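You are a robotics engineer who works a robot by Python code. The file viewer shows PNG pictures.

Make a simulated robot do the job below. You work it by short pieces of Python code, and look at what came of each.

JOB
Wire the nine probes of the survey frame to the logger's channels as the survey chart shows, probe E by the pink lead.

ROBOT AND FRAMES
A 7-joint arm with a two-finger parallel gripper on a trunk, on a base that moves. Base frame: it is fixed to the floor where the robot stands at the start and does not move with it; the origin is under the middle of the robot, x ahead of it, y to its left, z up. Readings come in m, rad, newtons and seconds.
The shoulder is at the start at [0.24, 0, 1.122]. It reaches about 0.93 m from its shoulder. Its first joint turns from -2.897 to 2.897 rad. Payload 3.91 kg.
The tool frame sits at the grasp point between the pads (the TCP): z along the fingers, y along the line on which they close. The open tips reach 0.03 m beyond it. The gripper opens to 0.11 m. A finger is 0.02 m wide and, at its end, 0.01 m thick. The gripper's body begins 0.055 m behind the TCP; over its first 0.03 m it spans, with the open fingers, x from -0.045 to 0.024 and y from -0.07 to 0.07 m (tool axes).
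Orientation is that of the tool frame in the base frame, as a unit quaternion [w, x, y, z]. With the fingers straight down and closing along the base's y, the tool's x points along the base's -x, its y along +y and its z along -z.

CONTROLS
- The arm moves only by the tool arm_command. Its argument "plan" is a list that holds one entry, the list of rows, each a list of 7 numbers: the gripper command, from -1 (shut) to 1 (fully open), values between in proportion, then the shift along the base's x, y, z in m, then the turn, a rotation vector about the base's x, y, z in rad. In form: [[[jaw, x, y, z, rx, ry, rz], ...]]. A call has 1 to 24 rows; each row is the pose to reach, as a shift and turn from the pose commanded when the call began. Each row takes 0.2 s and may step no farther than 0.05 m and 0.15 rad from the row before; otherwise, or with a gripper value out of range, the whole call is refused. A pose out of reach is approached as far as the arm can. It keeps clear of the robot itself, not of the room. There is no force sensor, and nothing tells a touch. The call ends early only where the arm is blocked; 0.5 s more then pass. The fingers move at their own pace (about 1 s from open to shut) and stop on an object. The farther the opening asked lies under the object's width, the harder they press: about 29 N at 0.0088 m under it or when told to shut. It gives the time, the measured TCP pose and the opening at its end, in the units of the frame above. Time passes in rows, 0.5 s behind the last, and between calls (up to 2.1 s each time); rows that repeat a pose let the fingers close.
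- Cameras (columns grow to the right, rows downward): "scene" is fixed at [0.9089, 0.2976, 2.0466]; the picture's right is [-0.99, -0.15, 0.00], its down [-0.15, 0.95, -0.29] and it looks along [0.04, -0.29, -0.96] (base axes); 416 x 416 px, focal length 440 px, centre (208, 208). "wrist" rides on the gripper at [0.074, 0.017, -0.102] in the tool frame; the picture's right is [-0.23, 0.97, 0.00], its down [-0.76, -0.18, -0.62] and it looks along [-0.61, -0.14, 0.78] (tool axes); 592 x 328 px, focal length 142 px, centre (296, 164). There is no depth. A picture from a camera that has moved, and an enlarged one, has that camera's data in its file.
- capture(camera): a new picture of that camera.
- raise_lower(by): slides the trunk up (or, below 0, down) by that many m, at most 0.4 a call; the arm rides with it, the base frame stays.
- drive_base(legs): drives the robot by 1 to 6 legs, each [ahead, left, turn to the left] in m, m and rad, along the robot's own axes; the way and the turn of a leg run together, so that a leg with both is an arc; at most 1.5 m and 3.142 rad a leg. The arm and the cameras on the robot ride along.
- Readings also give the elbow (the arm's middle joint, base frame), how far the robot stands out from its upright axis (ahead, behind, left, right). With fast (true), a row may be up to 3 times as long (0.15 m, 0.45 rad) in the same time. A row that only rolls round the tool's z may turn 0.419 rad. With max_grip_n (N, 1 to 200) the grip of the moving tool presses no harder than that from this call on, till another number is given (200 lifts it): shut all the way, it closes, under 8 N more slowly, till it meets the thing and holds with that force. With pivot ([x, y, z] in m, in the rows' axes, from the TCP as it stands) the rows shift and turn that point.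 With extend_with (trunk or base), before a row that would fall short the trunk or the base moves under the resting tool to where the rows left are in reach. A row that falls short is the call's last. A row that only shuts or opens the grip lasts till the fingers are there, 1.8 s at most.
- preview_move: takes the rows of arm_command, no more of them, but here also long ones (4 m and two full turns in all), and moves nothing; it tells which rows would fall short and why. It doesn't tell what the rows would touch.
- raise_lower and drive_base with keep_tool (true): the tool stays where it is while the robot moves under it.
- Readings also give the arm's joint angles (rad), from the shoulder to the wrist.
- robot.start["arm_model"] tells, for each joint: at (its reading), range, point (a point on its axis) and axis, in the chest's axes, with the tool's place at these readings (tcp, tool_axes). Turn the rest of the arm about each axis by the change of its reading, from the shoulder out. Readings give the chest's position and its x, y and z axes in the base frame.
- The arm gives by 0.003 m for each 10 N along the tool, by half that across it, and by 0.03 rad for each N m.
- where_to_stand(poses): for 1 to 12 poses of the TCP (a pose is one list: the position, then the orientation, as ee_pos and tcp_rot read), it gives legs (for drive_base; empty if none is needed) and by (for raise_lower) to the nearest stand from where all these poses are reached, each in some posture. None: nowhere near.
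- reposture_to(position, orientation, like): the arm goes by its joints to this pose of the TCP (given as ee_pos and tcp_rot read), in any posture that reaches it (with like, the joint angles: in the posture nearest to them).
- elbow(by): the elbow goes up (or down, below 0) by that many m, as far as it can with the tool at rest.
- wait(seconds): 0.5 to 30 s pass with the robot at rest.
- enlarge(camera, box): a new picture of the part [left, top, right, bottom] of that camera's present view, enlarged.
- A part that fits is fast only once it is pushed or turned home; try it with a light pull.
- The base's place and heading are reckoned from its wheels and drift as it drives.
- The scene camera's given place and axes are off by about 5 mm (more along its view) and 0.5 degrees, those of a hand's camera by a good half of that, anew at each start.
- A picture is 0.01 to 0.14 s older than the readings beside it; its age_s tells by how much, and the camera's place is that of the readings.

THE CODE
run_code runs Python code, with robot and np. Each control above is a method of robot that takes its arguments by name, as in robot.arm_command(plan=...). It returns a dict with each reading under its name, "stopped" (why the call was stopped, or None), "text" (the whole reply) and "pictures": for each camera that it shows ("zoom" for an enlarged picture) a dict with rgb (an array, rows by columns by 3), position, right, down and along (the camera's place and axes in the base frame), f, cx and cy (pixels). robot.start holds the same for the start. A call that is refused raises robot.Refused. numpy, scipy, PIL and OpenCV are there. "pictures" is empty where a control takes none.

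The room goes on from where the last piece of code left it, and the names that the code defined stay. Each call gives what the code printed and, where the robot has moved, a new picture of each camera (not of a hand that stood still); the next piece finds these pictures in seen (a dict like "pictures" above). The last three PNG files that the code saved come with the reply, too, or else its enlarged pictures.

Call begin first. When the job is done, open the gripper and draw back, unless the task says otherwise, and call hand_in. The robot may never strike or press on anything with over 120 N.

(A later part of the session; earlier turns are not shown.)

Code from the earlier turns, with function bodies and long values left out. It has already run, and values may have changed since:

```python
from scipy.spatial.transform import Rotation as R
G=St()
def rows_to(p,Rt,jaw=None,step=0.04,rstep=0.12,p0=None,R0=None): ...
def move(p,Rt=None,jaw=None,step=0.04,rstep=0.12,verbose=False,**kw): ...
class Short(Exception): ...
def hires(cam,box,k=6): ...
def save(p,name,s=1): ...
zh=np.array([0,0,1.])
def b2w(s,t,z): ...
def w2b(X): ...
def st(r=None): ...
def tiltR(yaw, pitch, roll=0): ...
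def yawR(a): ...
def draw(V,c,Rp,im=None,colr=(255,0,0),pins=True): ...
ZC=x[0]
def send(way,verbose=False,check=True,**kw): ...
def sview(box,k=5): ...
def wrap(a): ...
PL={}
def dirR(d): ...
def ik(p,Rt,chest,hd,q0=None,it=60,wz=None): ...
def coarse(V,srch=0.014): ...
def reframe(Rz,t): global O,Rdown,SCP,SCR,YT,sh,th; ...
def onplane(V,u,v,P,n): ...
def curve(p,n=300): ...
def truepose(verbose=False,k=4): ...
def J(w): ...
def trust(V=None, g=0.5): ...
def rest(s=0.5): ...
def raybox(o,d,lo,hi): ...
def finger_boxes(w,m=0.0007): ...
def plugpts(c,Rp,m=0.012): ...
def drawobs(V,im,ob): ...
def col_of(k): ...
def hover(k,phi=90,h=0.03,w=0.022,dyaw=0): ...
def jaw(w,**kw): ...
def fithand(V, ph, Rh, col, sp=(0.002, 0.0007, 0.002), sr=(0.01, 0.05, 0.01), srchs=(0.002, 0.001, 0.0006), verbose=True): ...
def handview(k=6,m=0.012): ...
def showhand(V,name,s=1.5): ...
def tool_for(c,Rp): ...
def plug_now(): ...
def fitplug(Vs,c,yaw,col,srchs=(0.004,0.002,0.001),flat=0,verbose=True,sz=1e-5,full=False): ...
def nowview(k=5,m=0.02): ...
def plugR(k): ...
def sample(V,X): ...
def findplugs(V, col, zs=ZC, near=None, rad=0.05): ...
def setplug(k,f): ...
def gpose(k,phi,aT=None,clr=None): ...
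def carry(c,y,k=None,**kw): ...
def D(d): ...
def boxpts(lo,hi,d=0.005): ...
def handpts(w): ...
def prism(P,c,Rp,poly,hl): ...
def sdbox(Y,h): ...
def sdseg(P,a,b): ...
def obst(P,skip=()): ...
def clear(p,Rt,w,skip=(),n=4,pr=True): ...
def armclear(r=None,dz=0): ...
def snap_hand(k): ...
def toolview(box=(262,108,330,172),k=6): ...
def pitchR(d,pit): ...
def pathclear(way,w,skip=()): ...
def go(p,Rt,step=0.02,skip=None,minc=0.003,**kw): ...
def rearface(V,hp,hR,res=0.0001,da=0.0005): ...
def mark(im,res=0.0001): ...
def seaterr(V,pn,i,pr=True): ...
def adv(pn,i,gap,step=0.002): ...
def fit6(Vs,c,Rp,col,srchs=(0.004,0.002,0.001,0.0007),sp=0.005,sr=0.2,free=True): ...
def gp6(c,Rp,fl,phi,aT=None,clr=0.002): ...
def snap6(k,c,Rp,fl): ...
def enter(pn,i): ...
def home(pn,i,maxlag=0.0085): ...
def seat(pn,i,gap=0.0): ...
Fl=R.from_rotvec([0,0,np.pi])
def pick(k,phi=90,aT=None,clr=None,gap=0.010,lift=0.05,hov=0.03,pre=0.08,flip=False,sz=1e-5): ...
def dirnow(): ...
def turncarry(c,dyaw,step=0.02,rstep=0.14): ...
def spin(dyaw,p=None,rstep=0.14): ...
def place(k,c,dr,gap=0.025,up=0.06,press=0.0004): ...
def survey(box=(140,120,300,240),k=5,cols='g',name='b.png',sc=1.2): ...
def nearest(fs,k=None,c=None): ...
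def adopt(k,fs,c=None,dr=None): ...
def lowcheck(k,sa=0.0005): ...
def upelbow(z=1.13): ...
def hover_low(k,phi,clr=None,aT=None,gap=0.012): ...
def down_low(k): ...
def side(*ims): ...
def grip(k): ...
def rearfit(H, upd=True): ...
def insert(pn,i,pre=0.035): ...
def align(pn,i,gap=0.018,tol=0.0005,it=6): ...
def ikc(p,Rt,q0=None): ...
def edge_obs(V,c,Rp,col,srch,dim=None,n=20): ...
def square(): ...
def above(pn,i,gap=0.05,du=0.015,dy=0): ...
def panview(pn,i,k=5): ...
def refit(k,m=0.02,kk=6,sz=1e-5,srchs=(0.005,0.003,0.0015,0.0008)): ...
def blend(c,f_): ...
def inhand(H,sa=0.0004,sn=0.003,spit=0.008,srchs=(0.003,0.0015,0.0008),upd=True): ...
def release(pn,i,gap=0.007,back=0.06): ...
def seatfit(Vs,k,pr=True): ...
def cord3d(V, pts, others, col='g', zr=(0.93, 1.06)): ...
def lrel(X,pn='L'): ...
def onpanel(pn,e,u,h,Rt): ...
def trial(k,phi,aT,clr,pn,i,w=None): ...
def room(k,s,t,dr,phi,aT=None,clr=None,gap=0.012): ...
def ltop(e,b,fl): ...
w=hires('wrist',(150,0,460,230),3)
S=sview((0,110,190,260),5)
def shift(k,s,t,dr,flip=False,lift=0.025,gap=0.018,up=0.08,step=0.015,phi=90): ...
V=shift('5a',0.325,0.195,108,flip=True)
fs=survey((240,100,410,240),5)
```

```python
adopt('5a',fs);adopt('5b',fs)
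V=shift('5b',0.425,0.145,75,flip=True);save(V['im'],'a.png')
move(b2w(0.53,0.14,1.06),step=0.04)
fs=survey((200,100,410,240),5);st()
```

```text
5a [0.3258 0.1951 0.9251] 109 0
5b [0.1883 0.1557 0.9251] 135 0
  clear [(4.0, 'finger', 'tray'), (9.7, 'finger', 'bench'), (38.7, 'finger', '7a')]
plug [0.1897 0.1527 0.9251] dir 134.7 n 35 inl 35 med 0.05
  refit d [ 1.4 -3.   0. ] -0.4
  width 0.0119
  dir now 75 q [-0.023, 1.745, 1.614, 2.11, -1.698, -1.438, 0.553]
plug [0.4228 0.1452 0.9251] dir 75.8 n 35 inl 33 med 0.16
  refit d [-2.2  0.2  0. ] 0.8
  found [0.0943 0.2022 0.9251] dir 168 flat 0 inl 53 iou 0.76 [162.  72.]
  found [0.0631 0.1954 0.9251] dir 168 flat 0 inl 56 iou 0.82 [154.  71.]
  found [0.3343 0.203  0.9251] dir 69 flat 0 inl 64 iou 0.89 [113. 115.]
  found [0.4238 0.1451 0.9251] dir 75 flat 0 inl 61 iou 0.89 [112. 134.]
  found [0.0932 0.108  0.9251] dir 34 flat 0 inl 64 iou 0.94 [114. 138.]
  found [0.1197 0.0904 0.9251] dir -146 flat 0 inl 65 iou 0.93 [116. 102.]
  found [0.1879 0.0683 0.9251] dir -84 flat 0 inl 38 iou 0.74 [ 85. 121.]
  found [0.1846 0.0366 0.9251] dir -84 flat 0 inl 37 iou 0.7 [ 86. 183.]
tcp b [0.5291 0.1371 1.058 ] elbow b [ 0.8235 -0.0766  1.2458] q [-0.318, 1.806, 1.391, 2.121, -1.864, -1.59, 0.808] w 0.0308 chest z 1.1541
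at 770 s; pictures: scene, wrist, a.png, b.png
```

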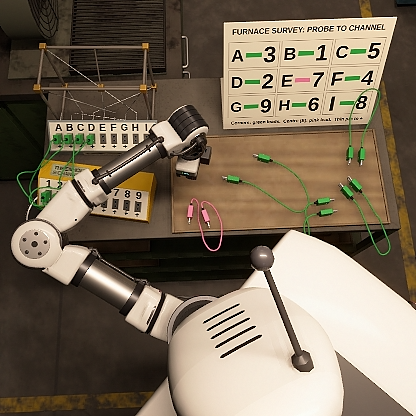

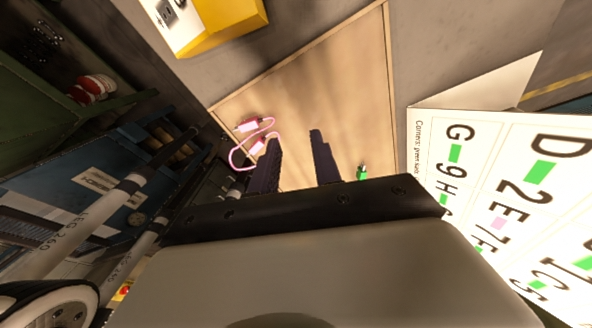

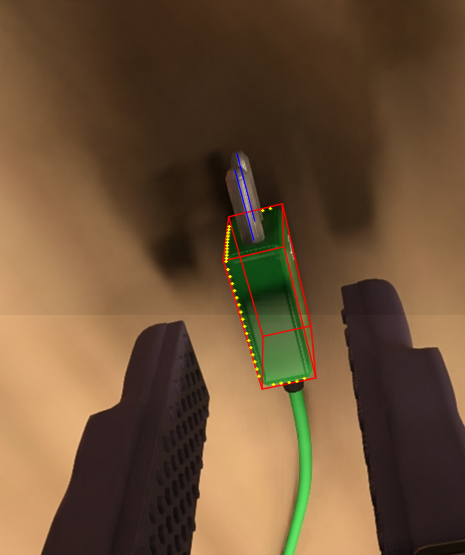

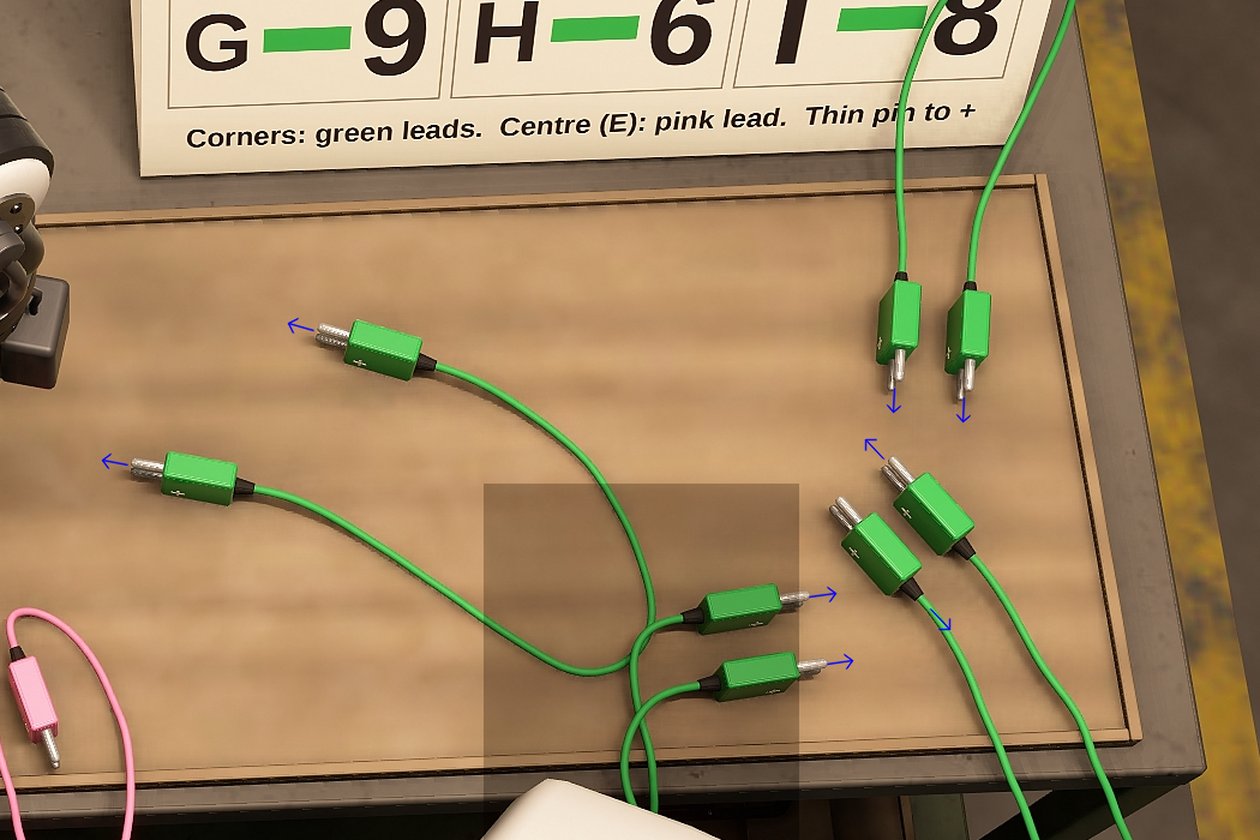

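```python
adopt('5a',fs);adopt('5b',fs)
move(b2w(0.45,0.16,1.06),tiltR(0,0),step=0.04);move(b2w(0.36,0.19,1.03),tiltR(69,0),step=0.04)
V=shift('5a',0.505,0.24,48);save(V['im'],'a.png')
move(b2w(0.58,0.18,1.10),tiltR(40,0),step=0.04)
fs=survey((170,110,360,250),6);st()
```

```text
5a [0.3343 0.203  0.9251] 69 0
5b [0.4238 0.1451 0.9251] 75 0
  clear [(4.0, 'finger', 'tray'), (9.7, 'finger', 'bench'), (50.0, 'finger', 'rim')]
plug [0.334  0.2024 0.9251] dir 69.4 n 34 inl 34 med 0.04
  refit d [-0.3 -0.6  0. ] 0.3
  width 0.0116
  dir now 48 q [-0.059, 1.799, 1.695, 1.799, -1.775, -1.395, -1.742]
plug [0.5007 0.2364 0.9251] dir 78.8 n 48 inl 48 med 0.02
  refit d [-4.3 -3.6  0. ] 30.8
  found [0.5015 0.2364 0.9251] dir -101 flat 0 inl 65 iou 0.94 [ 86. 114.]
  found [0.0943 0.2021 0.9251] dir 168 flat 0 inl 54 iou 0.79 [166.  64.]
  found [0.4301 0.1424 0.9251] dir 89 flat 0 inl 61 iou 0.9 [127. 104.]
  found [0.0933 0.1079 0.9251] dir 34 flat 0 inl 47 iou 0.85 [  0. 132.]
  found [0.1198 0.0904 0.9251] dir -146 flat 0 inl 64 iou 0.91 [116.  99.]
  found [0.1879 0.0682 0.9251] dir -84 flat 0 inl 44 iou 0.73 [119. 158.]
  found [0.1846 0.0366 0.9251] dir -84 flat 0 inl 36 iou 0.7 [120. 174.]
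tcp b [0.5801 0.1807 1.0991] elbow b [ 0.8179 -0.0901  1.2718] q [-0.346, 1.881, 1.384, 1.925, -1.927, -1.63, -1.513] w 0.0309 chest z 1.1538
at 795 s; pictures: scene, wrist, a.png, b.png
```

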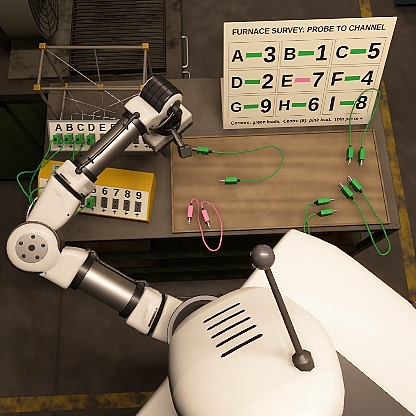

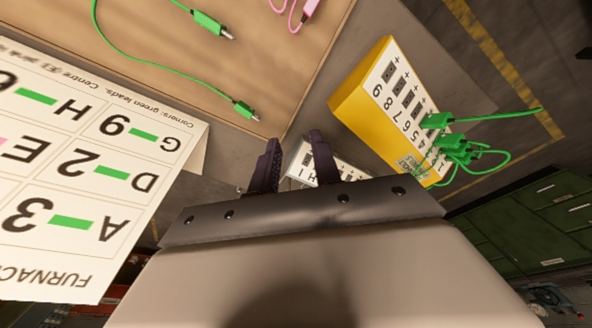

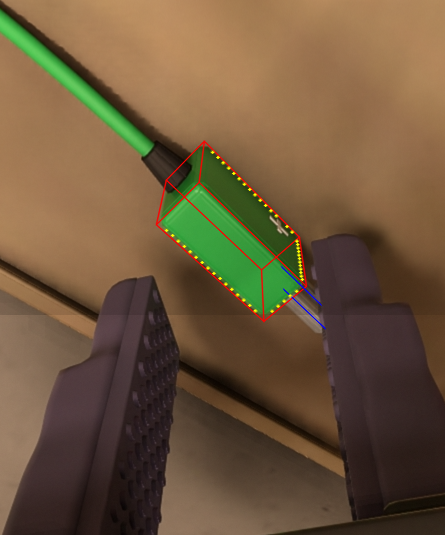

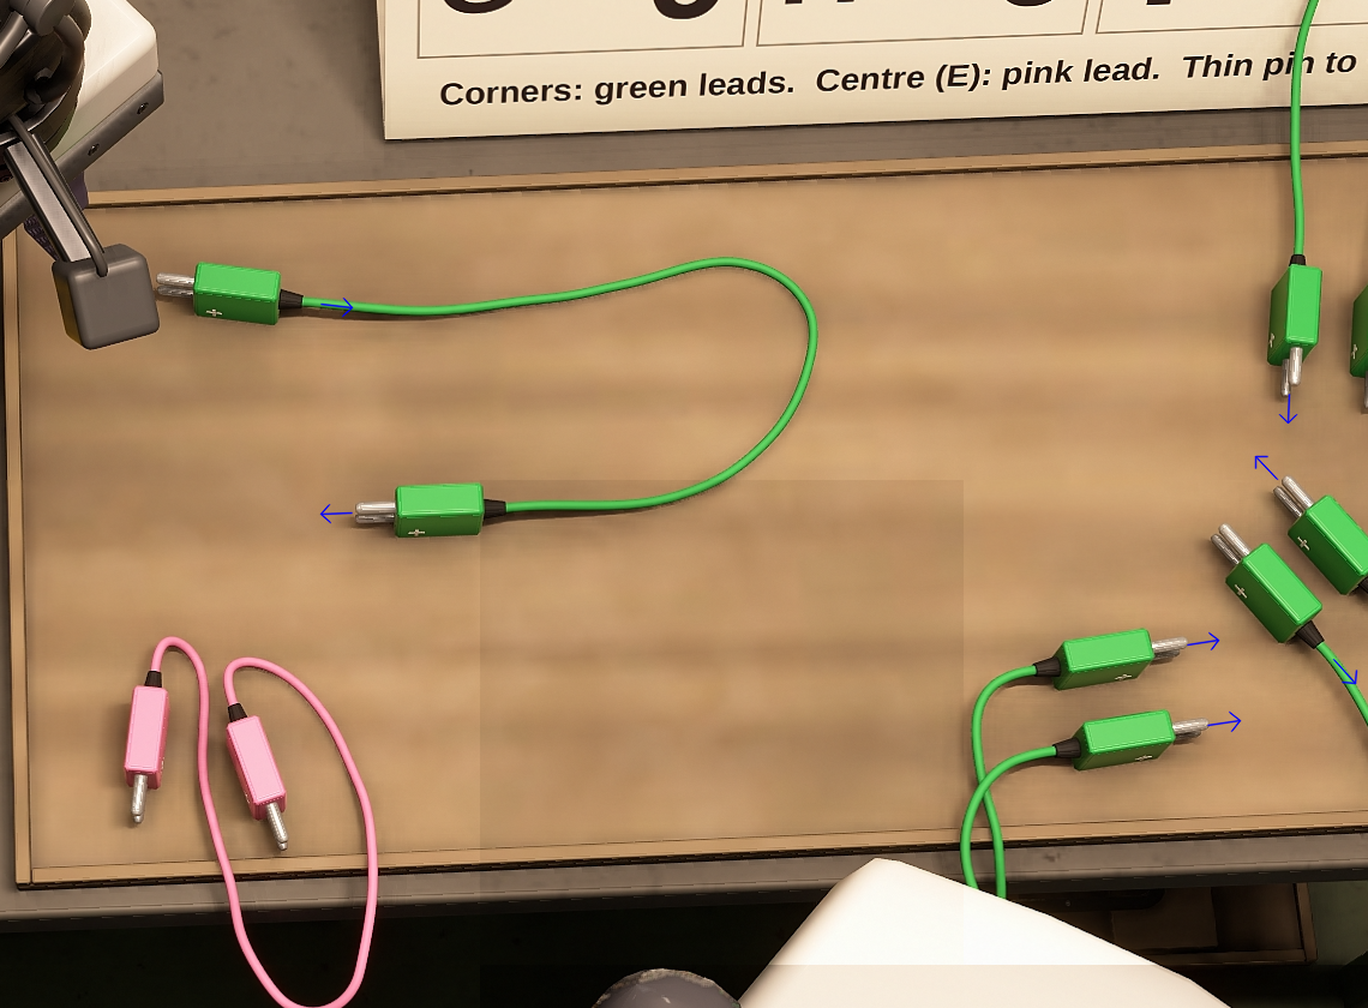

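```python
adopt('5a',fs);adopt('5b',fs)
print([(dr,room('5b',0.55,0.20,dr,34)) for dr in(20,30,40,50,60)])
move(b2w(0.45,0.15,1.03),tiltR(89,0),step=0.04)
V=shift('5b',0.548,0.198,40);save(V['im'],'a.png')
move(b2w(0.62,0.18,1.12),tiltR(40,0),step=0.04)
fs=survey((170,110,360,250),6);st()
```

```text
(direction flipped)
5a [0.5015 0.2364 0.9251] 79 0
5b [0.4301 0.1424 0.9251] 89 0
[(20, (-6, 'cam', '3b')), (30, (-5, 'cam', '3b')), (40, (19, 'finger', '5a')), (50, (19, 'finger', '5a')), (60, (18, 'finger', '5a'))]
  clear [(4.0, 'finger', 'tray'), (9.7, 'finger', 'bench'), (69.2, 'finger', '5a')]
plug [0.4294 0.1414 0.9251] dir 89.4 n 34 inl 34 med 0.08
  refit d [-0.6 -0.9  0. ] 0.5
  width 0.0119
  dir now 40 q [-0.23, 1.761, 1.649, 1.957, -1.723, -1.429, -1.599]
plug [0.5495 0.1984 0.9251] dir 48.5 n 35 inl 35 med 0.04
  refit d [1.5 0.4 0. ] 8.5
  found [0.5026 0.2371 0.9251] dir -111 flat 0 inl 61 iou 0.92 [112.  89.]
  found [0.0943 0.2021 0.9251] dir 168 flat 0 inl 53 iou 0.79 [164.  67.]
  found [0.5498 0.1992 0.9251] dir 48 flat 0 inl 57 iou 0.87 [111. 123.]
  found [0.0932 0.1079 0.9251] dir 34 flat 0 inl 46 iou 0.84 [  0. 129.]
  found [0.1198 0.0904 0.9251] dir -146 flat 0 inl 63 iou 0.91 [116.  97.]
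  found [0.1879 0.0682 0.9251] dir -84 flat 0 inl 42 iou 0.74 [119. 151.]
  found [0.1846 0.0366 0.9251] dir -84 flat 0 inl 36 iou 0.7 [119. 171.]
tcp b [0.6201 0.1806 1.1183] elbow b [ 0.8249 -0.114   1.2821] q [-0.419, 1.911, 1.368, 1.873, -1.958, -1.653, -1.403] w 0.0309 chest z 1.1565
at 815 s; pictures: scene, wrist, a.png, b.png
```

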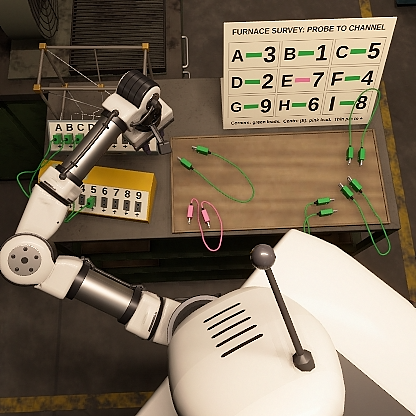

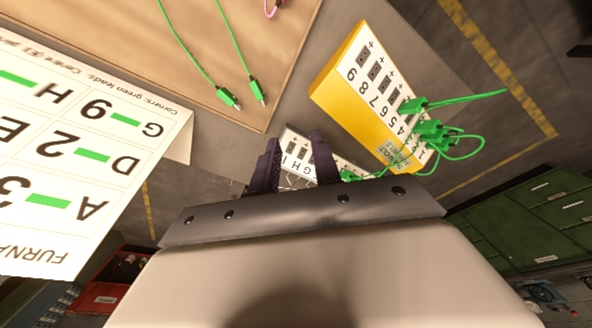

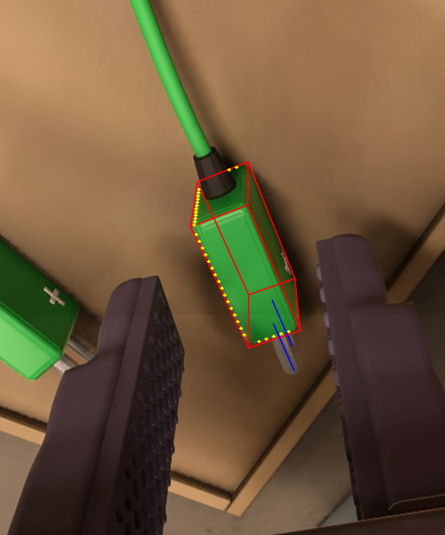

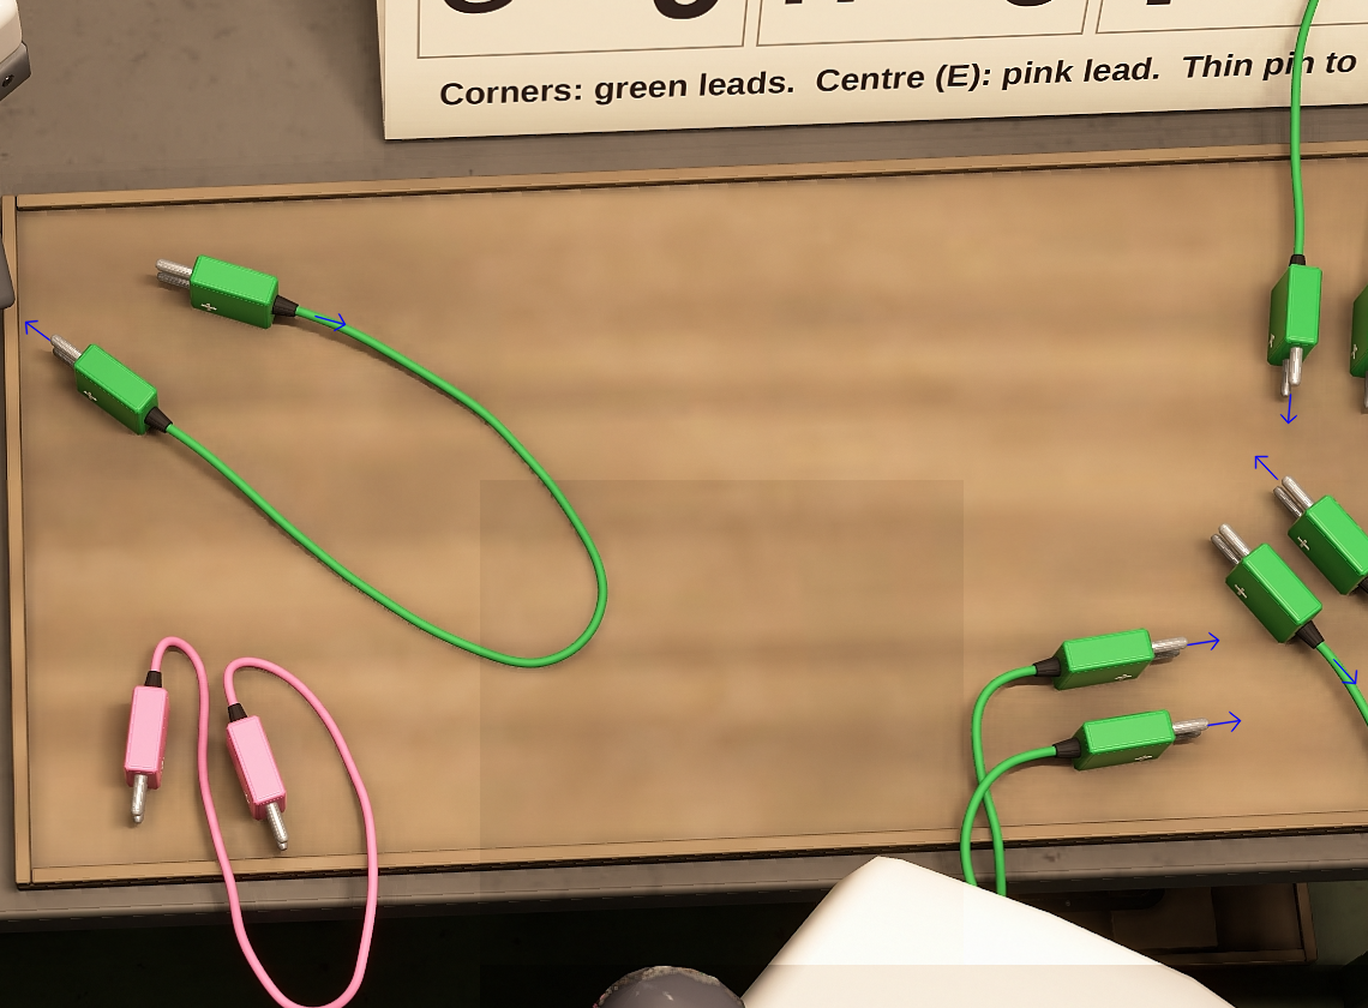

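```python
adopt('5a',fs);adopt('5b',fs)
V=hover_low('5b',34);st()
V1,V2=down_low('5b');save(side(V['im'],V1['im'],V2['im']),'a.png')
grip('5b');rest()
H=toolview();top,bot,im=rearfit(H);save(side(draw(H,G.hp,G.hR),im),'b.png')
print(G.hp)
```

```text
(direction flipped)
5a [0.5026 0.2371 0.9251] 69 0
5b [0.5498 0.1992 0.9251] 48 0
  clear [(5.2, 'finger', 'tray'), (9.4, 'cam', 'tray'), (10.9, 'finger', 'bench'), (15.1, 'cam', 'bench')]
  path clear 70.5 ('finger', '5b')
  arm clear [(97, 'tray'), (99, '3b'), (103, 'bench')] elbow [0.7344 0.0027 1.2844]
  path clear 27.6 ('finger', '5a')
in hand: d mm [0.2  0.43 0.61] deg [-0.02  0.01  0.08] n 32 inl 31
  arm clear [(95, 'tray'), (99, '3b'), (101, 'bench')] elbow [0.7291 0.0201 1.2473]
tcp b [0.5342 0.187  0.9739] elbow b [0.7291 0.0201 1.2473] q [0.084, 1.874, 1.93, 2.293, -0.925, -1.85, -2.433] w 0.0248 chest z 1.1535
  path clear 15.2 ('finger', 'tray')
in hand: d mm [ 0.06 -0.34  0.82] deg [0.   0.01 0.04] n 14 inl 14
  path clear 5.2 ('finger', 'tray')
in hand: d mm [ 0.05 -0.32  0.69] deg [-0.01  0.01  0.04] n 13 inl 12
  width 0.012
  rear face top 13.90 bottom -11.10
[0.005  0.     0.0261]
at 826 s; pictures: scene, wrist, a.png, b.png
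```

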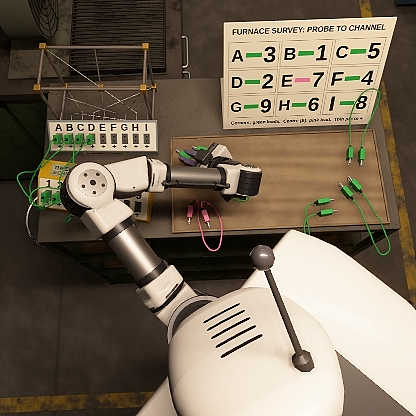

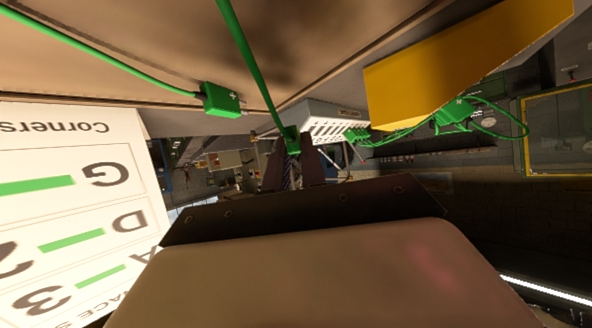

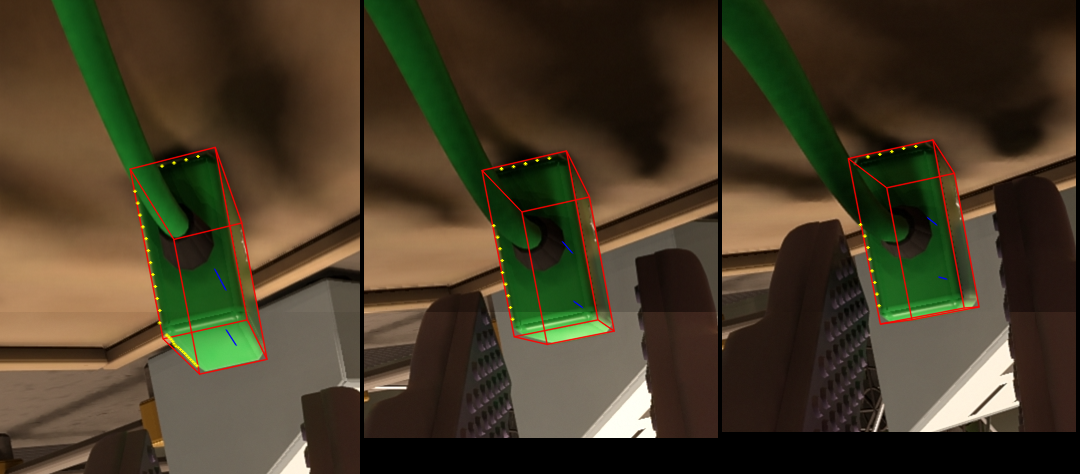

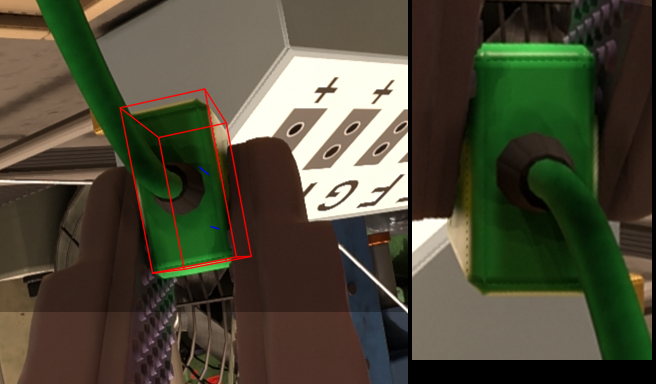

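```python
G.hp=G.hp+G.hR.apply([0,0,0.00125])
c,Rs=seat('F',5,0.06);print(w2b(c))
Rm=yawR(D(15))*R.from_rotvec([0,np.radians(35),0])
go(*tool_for(b2w(0.585,0.20,1.00),Rm),step=0.008,rstep=0.08) if False else None
way=rows_to(*tool_for(b2w(0.59,0.205,1.005),Rm),step=0.008,rstep=0.07);pathclear(way,0.012,('5b',));send(way);rest()
S1=sview((120,110,280,240),4)
way=rows_to(*tool_for(b2w(0.66,0.235,1.025),Rs),step=0.006,rstep=0.06);pathclear(way,0.012,('5b',));send(way);rest()
S2=sview((120,110,280,240),4)
go(*tool_for(*seat('F',5,0.06)),step=0.005);rest()
S3=sview((120,110,280,240),4)
save(side(S1['rgb'],S2['rgb']),'a.png');save(S3,'b.png',1.4)
```

```text
[0.7457 0.2368 1.0185]
  path clear 46.8 ('finger', '5a')
  path clear 31.4 ('body', 'frame')
  path clear 31.6 ('body', 'frame')
at 837 s; pictures: scene, wrist, a.png, b.png
```

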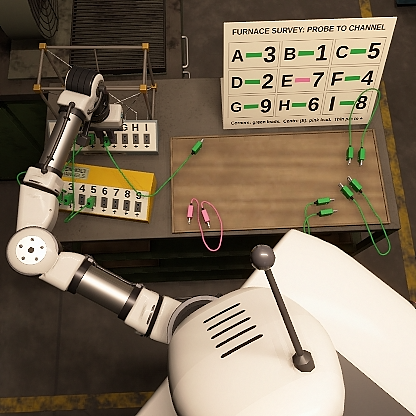

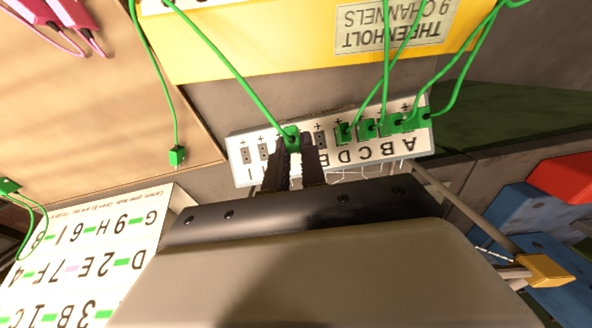

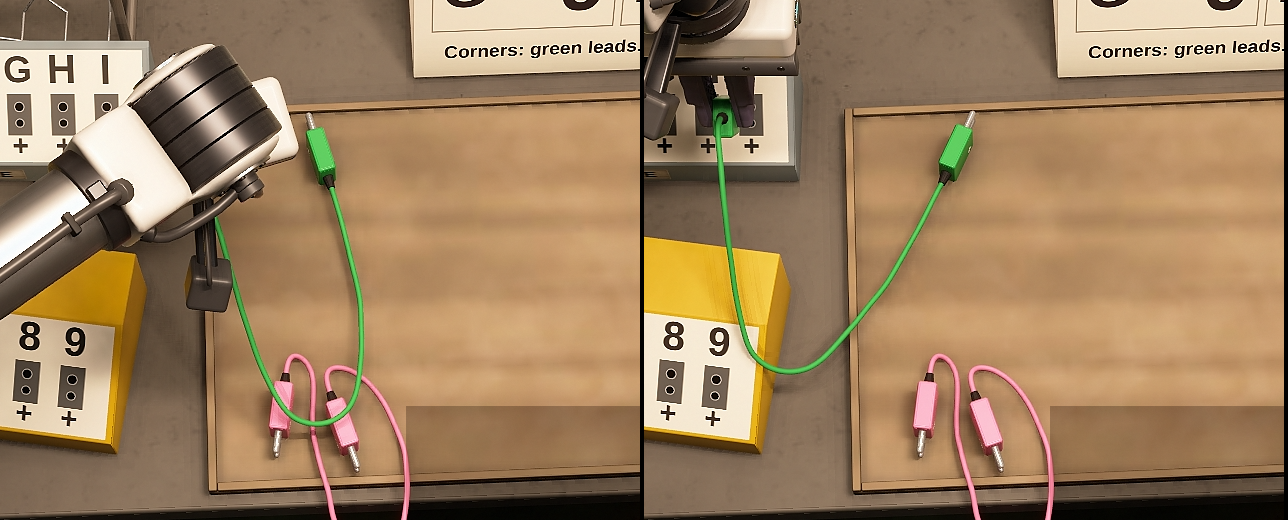

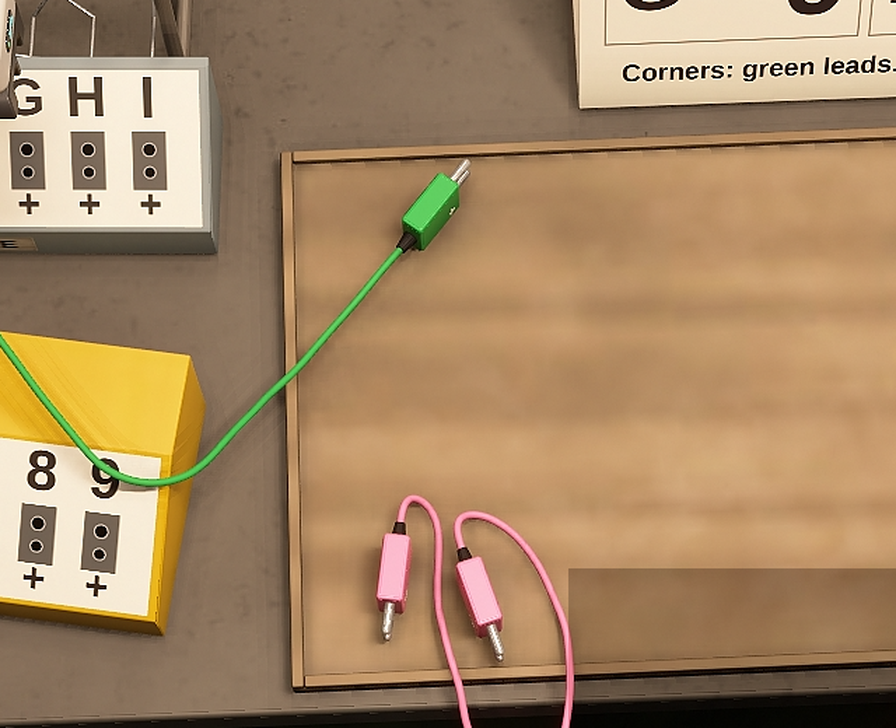

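```python
H=toolview();top,bot,im=rearfit(H);save(side(draw(H,G.hp,G.hR),im),'b.png')
if np.isfinite(top+bot) and abs(top+bot)/2>0.0005: raise Short('slipped')
print(insert('F',5))
```

```text
rear face top 12.00 bottom -12.50
  clear [(4.4, 'finger', 'fpanel'), (15.9, 'flange', 'frame'), (16.5, 'body', 'frame')]
  path clear 24.5 ('body', 'frame')
  gap 35.08 tip y 1.90 u -0.42 rot [ 0.22 -0.13  0.07] true-cmd [-0.12  1.77 -0.53] n 13
  gap 17.67 tip y -0.46 u -0.45 rot [ 0.08  0.18 -0.15] true-cmd [ 0.39 -0.35 -0.3 ] n 13
  gap 17.73 tip y -0.50 u -0.56 rot [ 0.07  0.18 -0.19] true-cmd [ 0.33 -0.35 -0.41] n 13
  gap 17.36 tip y -0.53 u 0.34 rot [ 0.05  0.23 -0.19] true-cmd [ 0.71 -0.38  0.53] n 14
  gap 18.18 tip y -0.77 u 0.14 rot [-0.22 -0.12 -0.1 ] true-cmd [-0.22 -0.62  0.04] n 13
  gap 17.71 tip y -0.76 u 0.11 rot [-0.21 -0.11 -0.09] true-cmd [ 0.26 -0.62  0.02] n 13
  gap 17.66 tip y 0.14 u 0.16 rot [-0.22 -0.06 -0.08] true-cmd [0.32 0.27 0.11] n 13
 cmd 14.0  gap 14.84 tip y 0.41 u -0.39 rot [ 0.06 -0.05  0.42] true-cmd [-0.85  0.03 -0.43] n 15
 cmd 11.5  gap 11.90 tip y -0.11 u -0.26 rot [ 0.03 -0.14  0.33] true-cmd [-0.44 -0.41 -0.39] n 15
 cmd 9.0  gap 10.28 tip y -0.12 u 0.06 rot [ 0.02 -0.1   0.39] true-cmd [-1.31 -0.46 -0.03] n 15
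 cmd 6.0  gap 6.80 tip y -0.09 u -0.22 rot [-0.02 -0.03  0.23] true-cmd [-0.81 -0.29 -0.24] n 15
 cmd 3.0  gap 5.28 tip y -0.09 u -0.09 rot [-0.06  0.12  0.19] true-cmd [-2.24 -0.24  0.02] n 14
 cmd 0.0  gap 4.20 tip y -0.09 u -0.01 rot [-0.05  0.13  0.22] true-cmd [-4.16 -0.26  0.11] n 15
 cmd -3.0  gap 0.76 tip y -0.05 u 0.05 rot [-0.07  0.24  0.18] true-cmd [-3.69 -0.18  0.25] n 16
 cmd -4.5  gap -0.49 tip y -0.04 u 0.03 rot [-0.06  0.15  0.23] true-cmd [-3.96 -0.23  0.16] n 16
 cmd -6.0  gap -0.59 tip y -0.04 u 0.00 rot [-0.05  0.35  0.26] true-cmd [-5.31 -0.25  0.31] n 16
 cmd 0.9  gap -0.59 tip y -0.04 u 0.09 rot [-0.03 -0.11  0.25] true-cmd [ 1.47 -0.24 -0.01] n 16
  home at -0.59, holds: True
 cmd -4.6  gap -0.52 tip y -0.02 u 0.07 rot [-0.05 -0.12  0.19] true-cmd [-4.1  -0.18 -0.03] n 16
(np.float64(-0.0005857658996425897), np.True_)
at 850 s; pictures: scene, wrist, b.png, c.png
```

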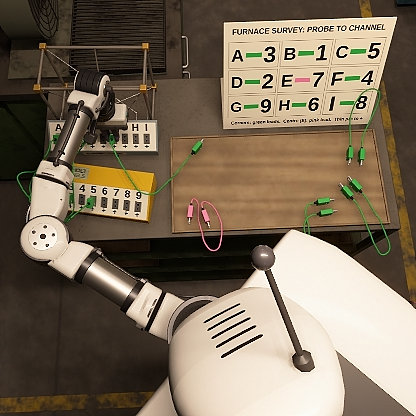

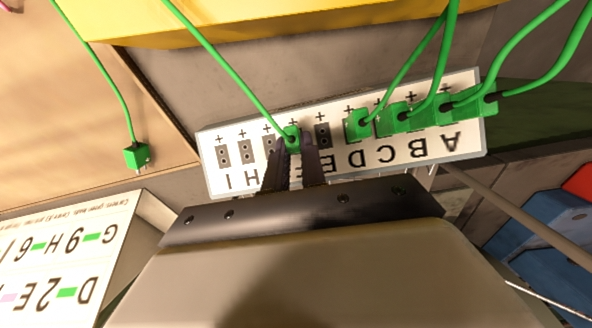

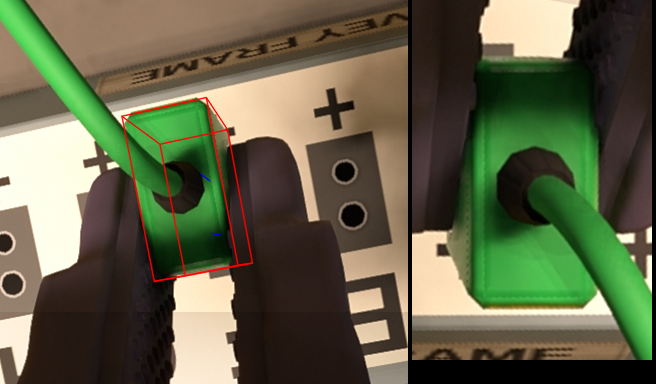

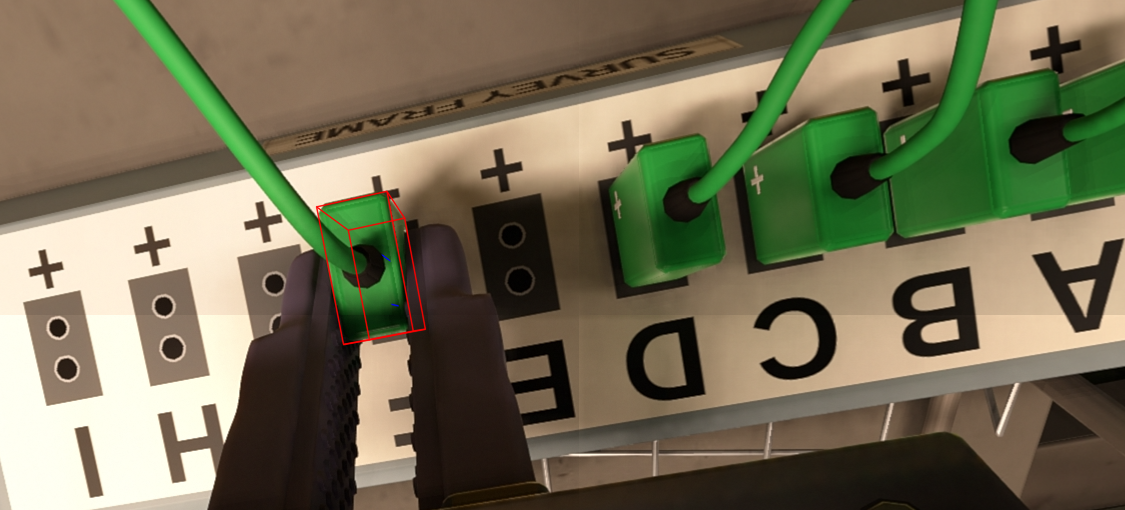

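```python
release('F',5,gap=0.007,back=0.06)
go(b2w(0.72,0.18,1.11),tiltR(0,0),step=0.02,skip=());rest();trust()
fs=survey((150,110,260,220),6)
adopt('5a',fs,b2w(0.52,0.245,ZC),-35)
for phi,clr in((40,0.005),(45,0.005),(50,0.006),(57,0.008)):
    p,Rt=gpose('5a',phi,None,clr);print(phi,end='');clear(p,Rt,0.0245,('5a',));trial('5a',phi,None,clr,'L',3)
```

```text
path clear 10.9 ('finger', 'fpanel')
  path clear 21.0 ('body', 'frame')
  path clear 37.8 ('finger', '5b')
  found [0.5176 0.2463 0.9251] dir -40 flat 0 inl 57 iou 0.87 [111. 155.]
5a [0.5176 0.2463 0.9251] -40 0
40  clear [(-14.1, 'cam', 'logger'), (5.1, 'finger', 'tray'), (10.8, 'finger', 'bench'), (18.7, 'finger', 'rim')]
5a 40 L 4  clear [(3.6, 'finger', '8b'), (3.6, 'finger', '1b'), (4.6, 'finger', 'logger'), (27.5, 'finger', '4b')]
   ik [-0.75  1.78  1.63  1.81 -1.77 -1.64 -0.05] 0.0 [ 0.87 -0.22  1.23]
45  clear [(-13.4, 'cam', 'logger'), (5.1, 'finger', 'tray'), (10.8, 'finger', 'bench'), (18.6, 'finger', 'rim')]
5a 45 L 4  clear [(3.6, 'finger', '8b'), (3.6, 'finger', '1b'), (4.6, 'finger', 'logger'), (27.6, 'finger', '4b')]
   ik [-0.69  1.8   1.67  1.76 -1.79 -1.7  -0.05] 0.0 [ 0.87 -0.2   1.23]
50  clear [(-4.5, 'cam', 'logger'), (6.1, 'finger', 'tray'), (11.8, 'finger', 'bench'), (18.8, 'finger', 'rim')]
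5a 50 L 4  clear [(3.6, 'finger', '8b'), (3.6, 'finger', '1b'), (4.7, 'finger', 'logger'), (27.9, 'finger', '4b')]
   ik [-0.63  1.81  1.7   1.71 -1.81 -1.76 -0.05] 0.0 [ 0.86 -0.18  1.23]
57  clear [(8.1, 'finger', 'tray'), (12.8, 'cam', 'logger'), (13.8, 'finger', 'bench'), (19.1, 'finger', 'rim')]
5a 57 L 4  clear [(3.6, 'finger', '8b'), (3.6, 'finger', '1b'), (4.7, 'finger', 'logger'), (28.6, 'finger', '4b')]
   ik [-0.55  1.82  1.76  1.63 -1.83 -1.85 -0.04] 0.0 [ 0.86 -0.15  1.24]
at 856 s; pictures: scene, wrist, b.png
```

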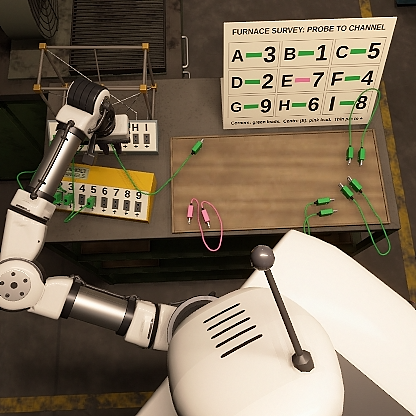

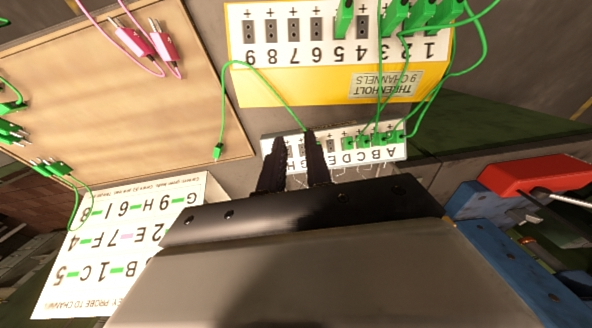

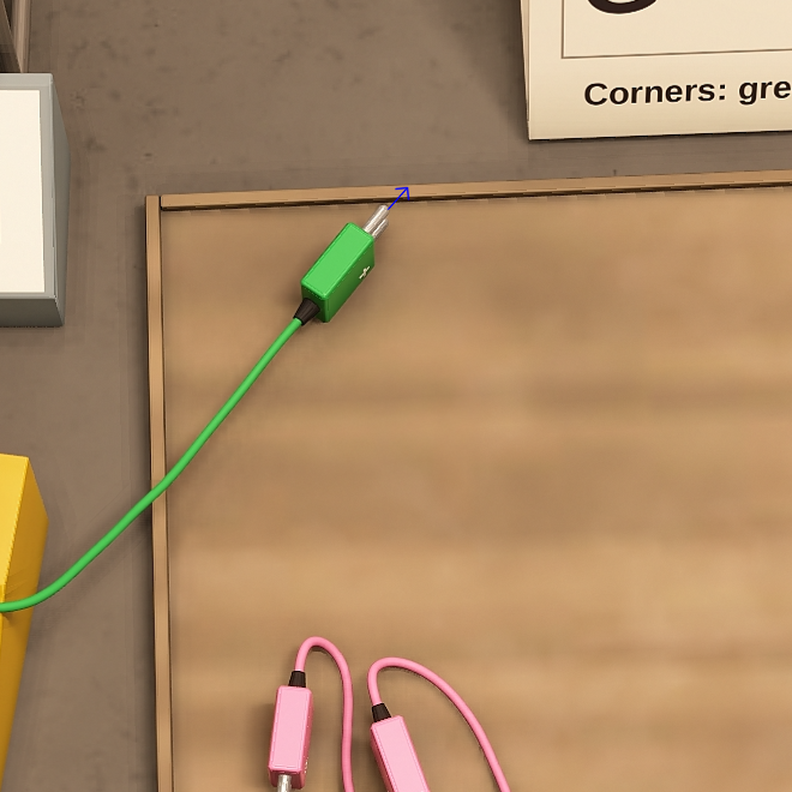

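```python
move(b2w(0.60,0.19,1.10),tiltR(-20,0),step=0.03)
V=hover_low('5a',57,clr=0.008);st()
V1,V2=down_low('5a');save(side(V['im'],V1['im'],V2['im']),'a.png')
grip('5a');rest()
H=toolview((255,100,335,185));save(inhand(H),'b.png',1.5)
print(G.hp)
```

```text
clear [(8.1, 'finger', 'tray'), (12.8, 'cam', 'logger'), (13.8, 'finger', 'bench'), (19.1, 'finger', 'rim')]
  path clear 73.4 ('finger', '5a')
  arm clear [(88, '8b'), (92, 'logger'), (115, '1b')] elbow [ 0.8467 -0.1093  1.1788]
  path clear 38.1 ('finger', 'tray')
in hand: d mm [-0.18 -0.22  0.  ] deg [-0.03 -0.02 -0.38] n 36 inl 36
  arm clear [(96, 'logger'), (99, '8b'), (124, 'frame')] elbow [ 0.8502 -0.1074  1.1456]
tcp b [0.5264 0.2356 0.9807] elbow b [ 0.8502 -0.1074  1.1456] q [-0.433, 1.587, 1.548, 2.107, -1.484, -1.018, -0.204] w 0.024 chest z 1.1413
  path clear 18.1 ('finger', 'tray')
in hand: d mm [1.   0.28 0.29] deg [ 0.    0.   -0.23] n 36 inl 35
  path clear 8.1 ('finger', 'tray')
in hand: d mm [-0.42  0.03 -0.2 ] deg [ 0.01 -0.    0.2 ] n 36 inl 35
  width 0.012
  in hand: a 0.26 up -0.10 pitch -0.84 deg, edge bias 0.28 33
[0.0029 0.     0.0291]
at 868 s; pictures: scene, wrist, a.png, b.png
```

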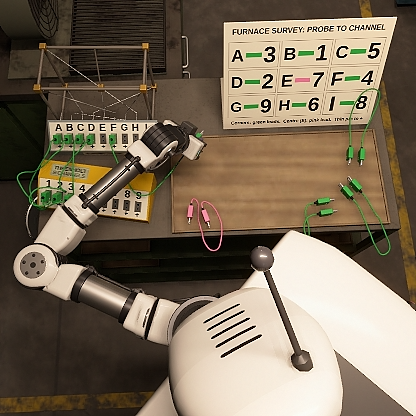

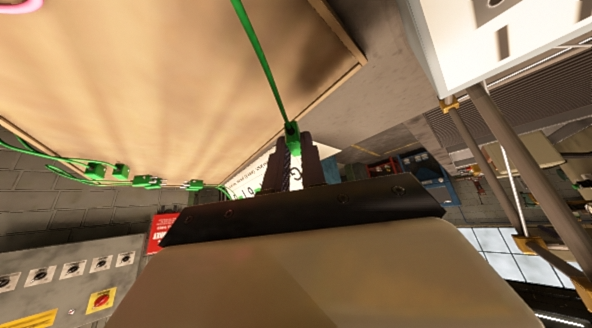

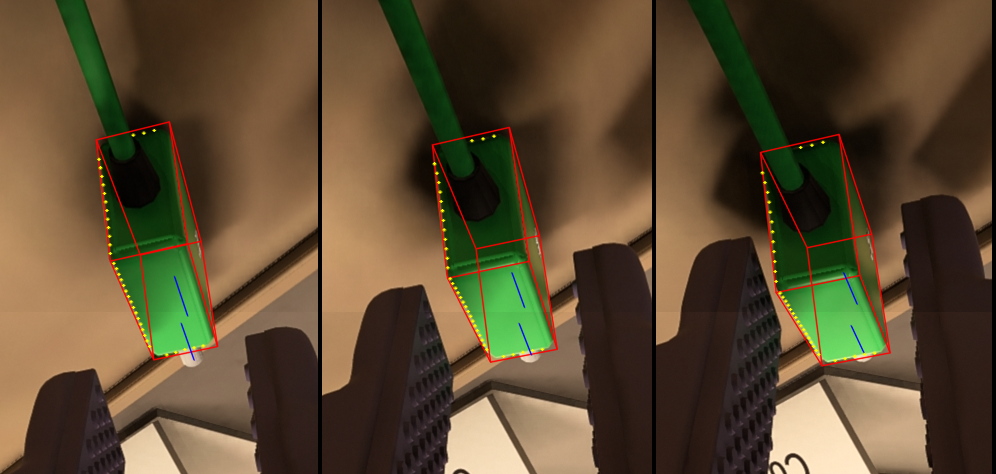

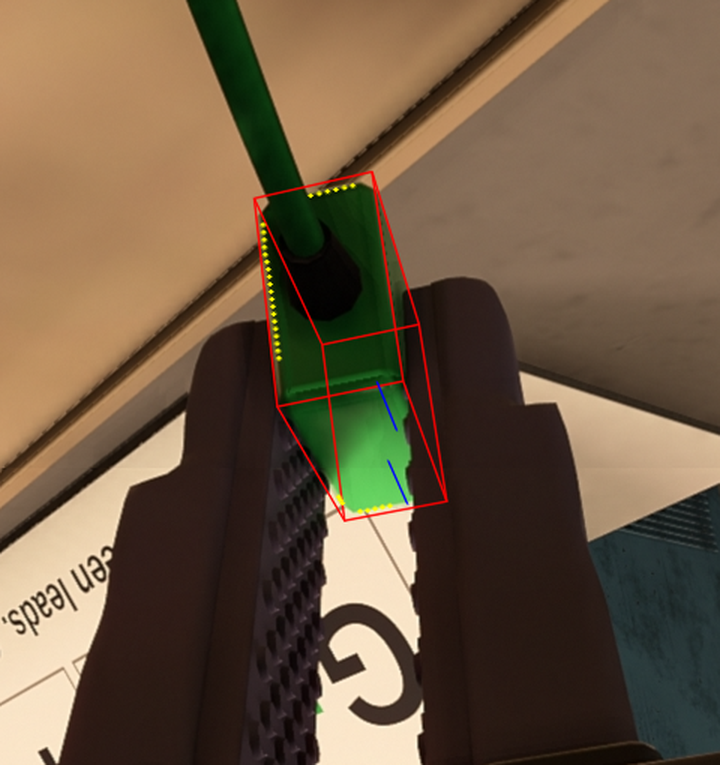

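```python
G.hR=G.hR*R.from_rotvec([0,np.radians(0.7),0]);inhand(H,sa=0.0002,spit=0.001)
p,Rt=above('L',3,0.07,0.03)
go(G.p+zh*0.06,G.R,step=0.02)
way=rows_to(*tool_for(b2w(0.68,0.17,1.07),seat('L',3)[1]),step=0.012,rstep=0.09);pathclear(way,0.012,('5a',));send(way)
go(p,Rt,step=0.012);rest();st()
S=sview((10,110,190,250),5);save(S,'a.png')
w=hires('wrist',(130,0,460,200),3);save(w,'b.png')
```

```text
in hand: a 0.06 up -0.01 pitch -0.01 deg, edge bias 0.24 33
  path clear 72.5 ('finger', 'tray')
  path clear 61.4 ('body', 'frame')
  path clear 45.8 ('finger', '1b')
tcp b [0.8273 0.1014 1.0679] elbow b [ 0.8484 -0.1664  1.2692] q [-0.59, 1.923, 1.648, 1.627, -1.925, -1.95, -0.01] w 0.0121 chest z 1.1493
at 877 s; pictures: scene, wrist, a.png, b.png
```

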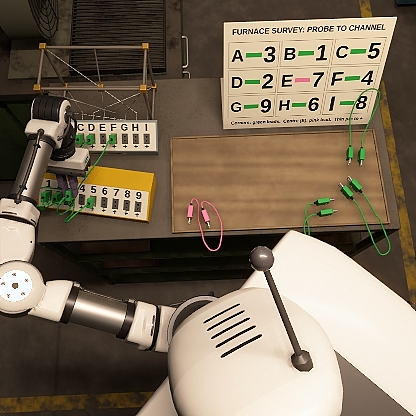

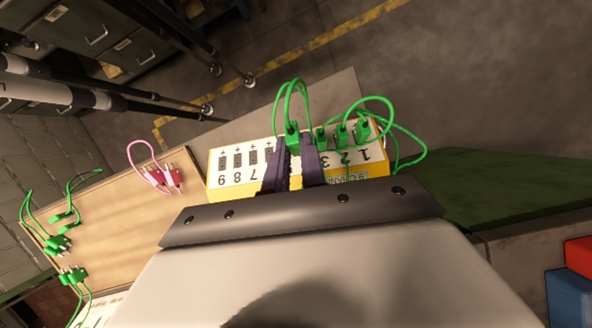

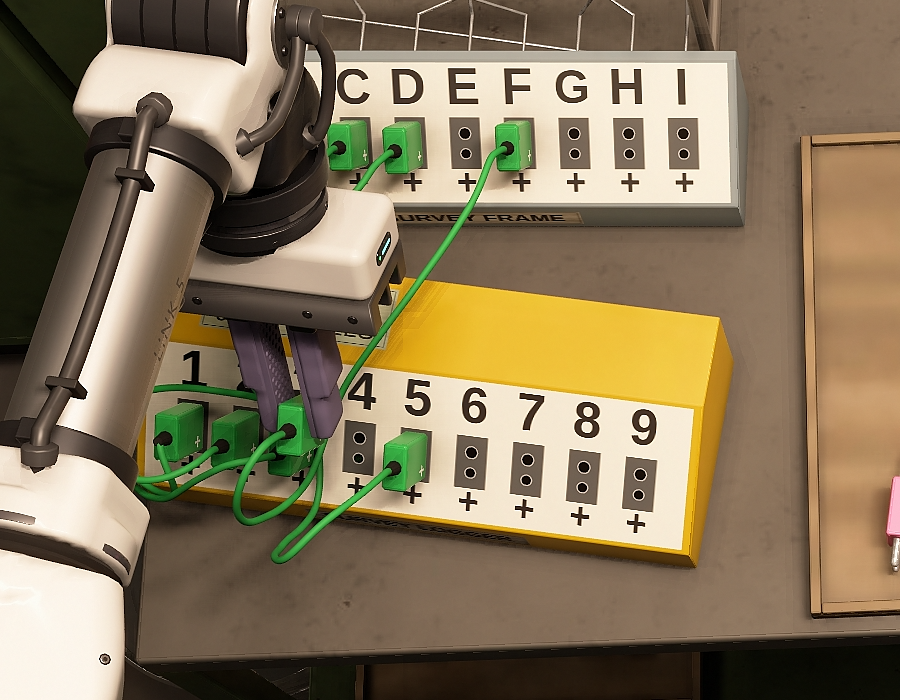

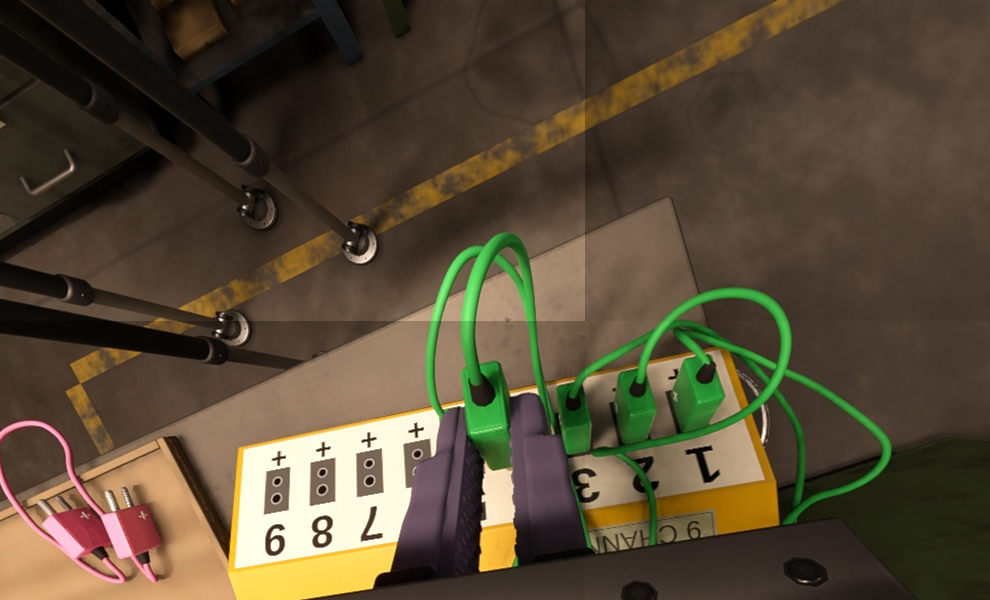

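```python
go(*above('L',3,0.045,0.008),step=0.008);rest()
S=sview((40,160,120,235),6);save(S,'a.png',2)
w=hires('wrist',(230,60,370,200),6);save(w,'b.png')
```

```text
path clear 15.9 ('finger', '8b')
at 878 s; pictures: scene, wrist, a.png, b.png
```

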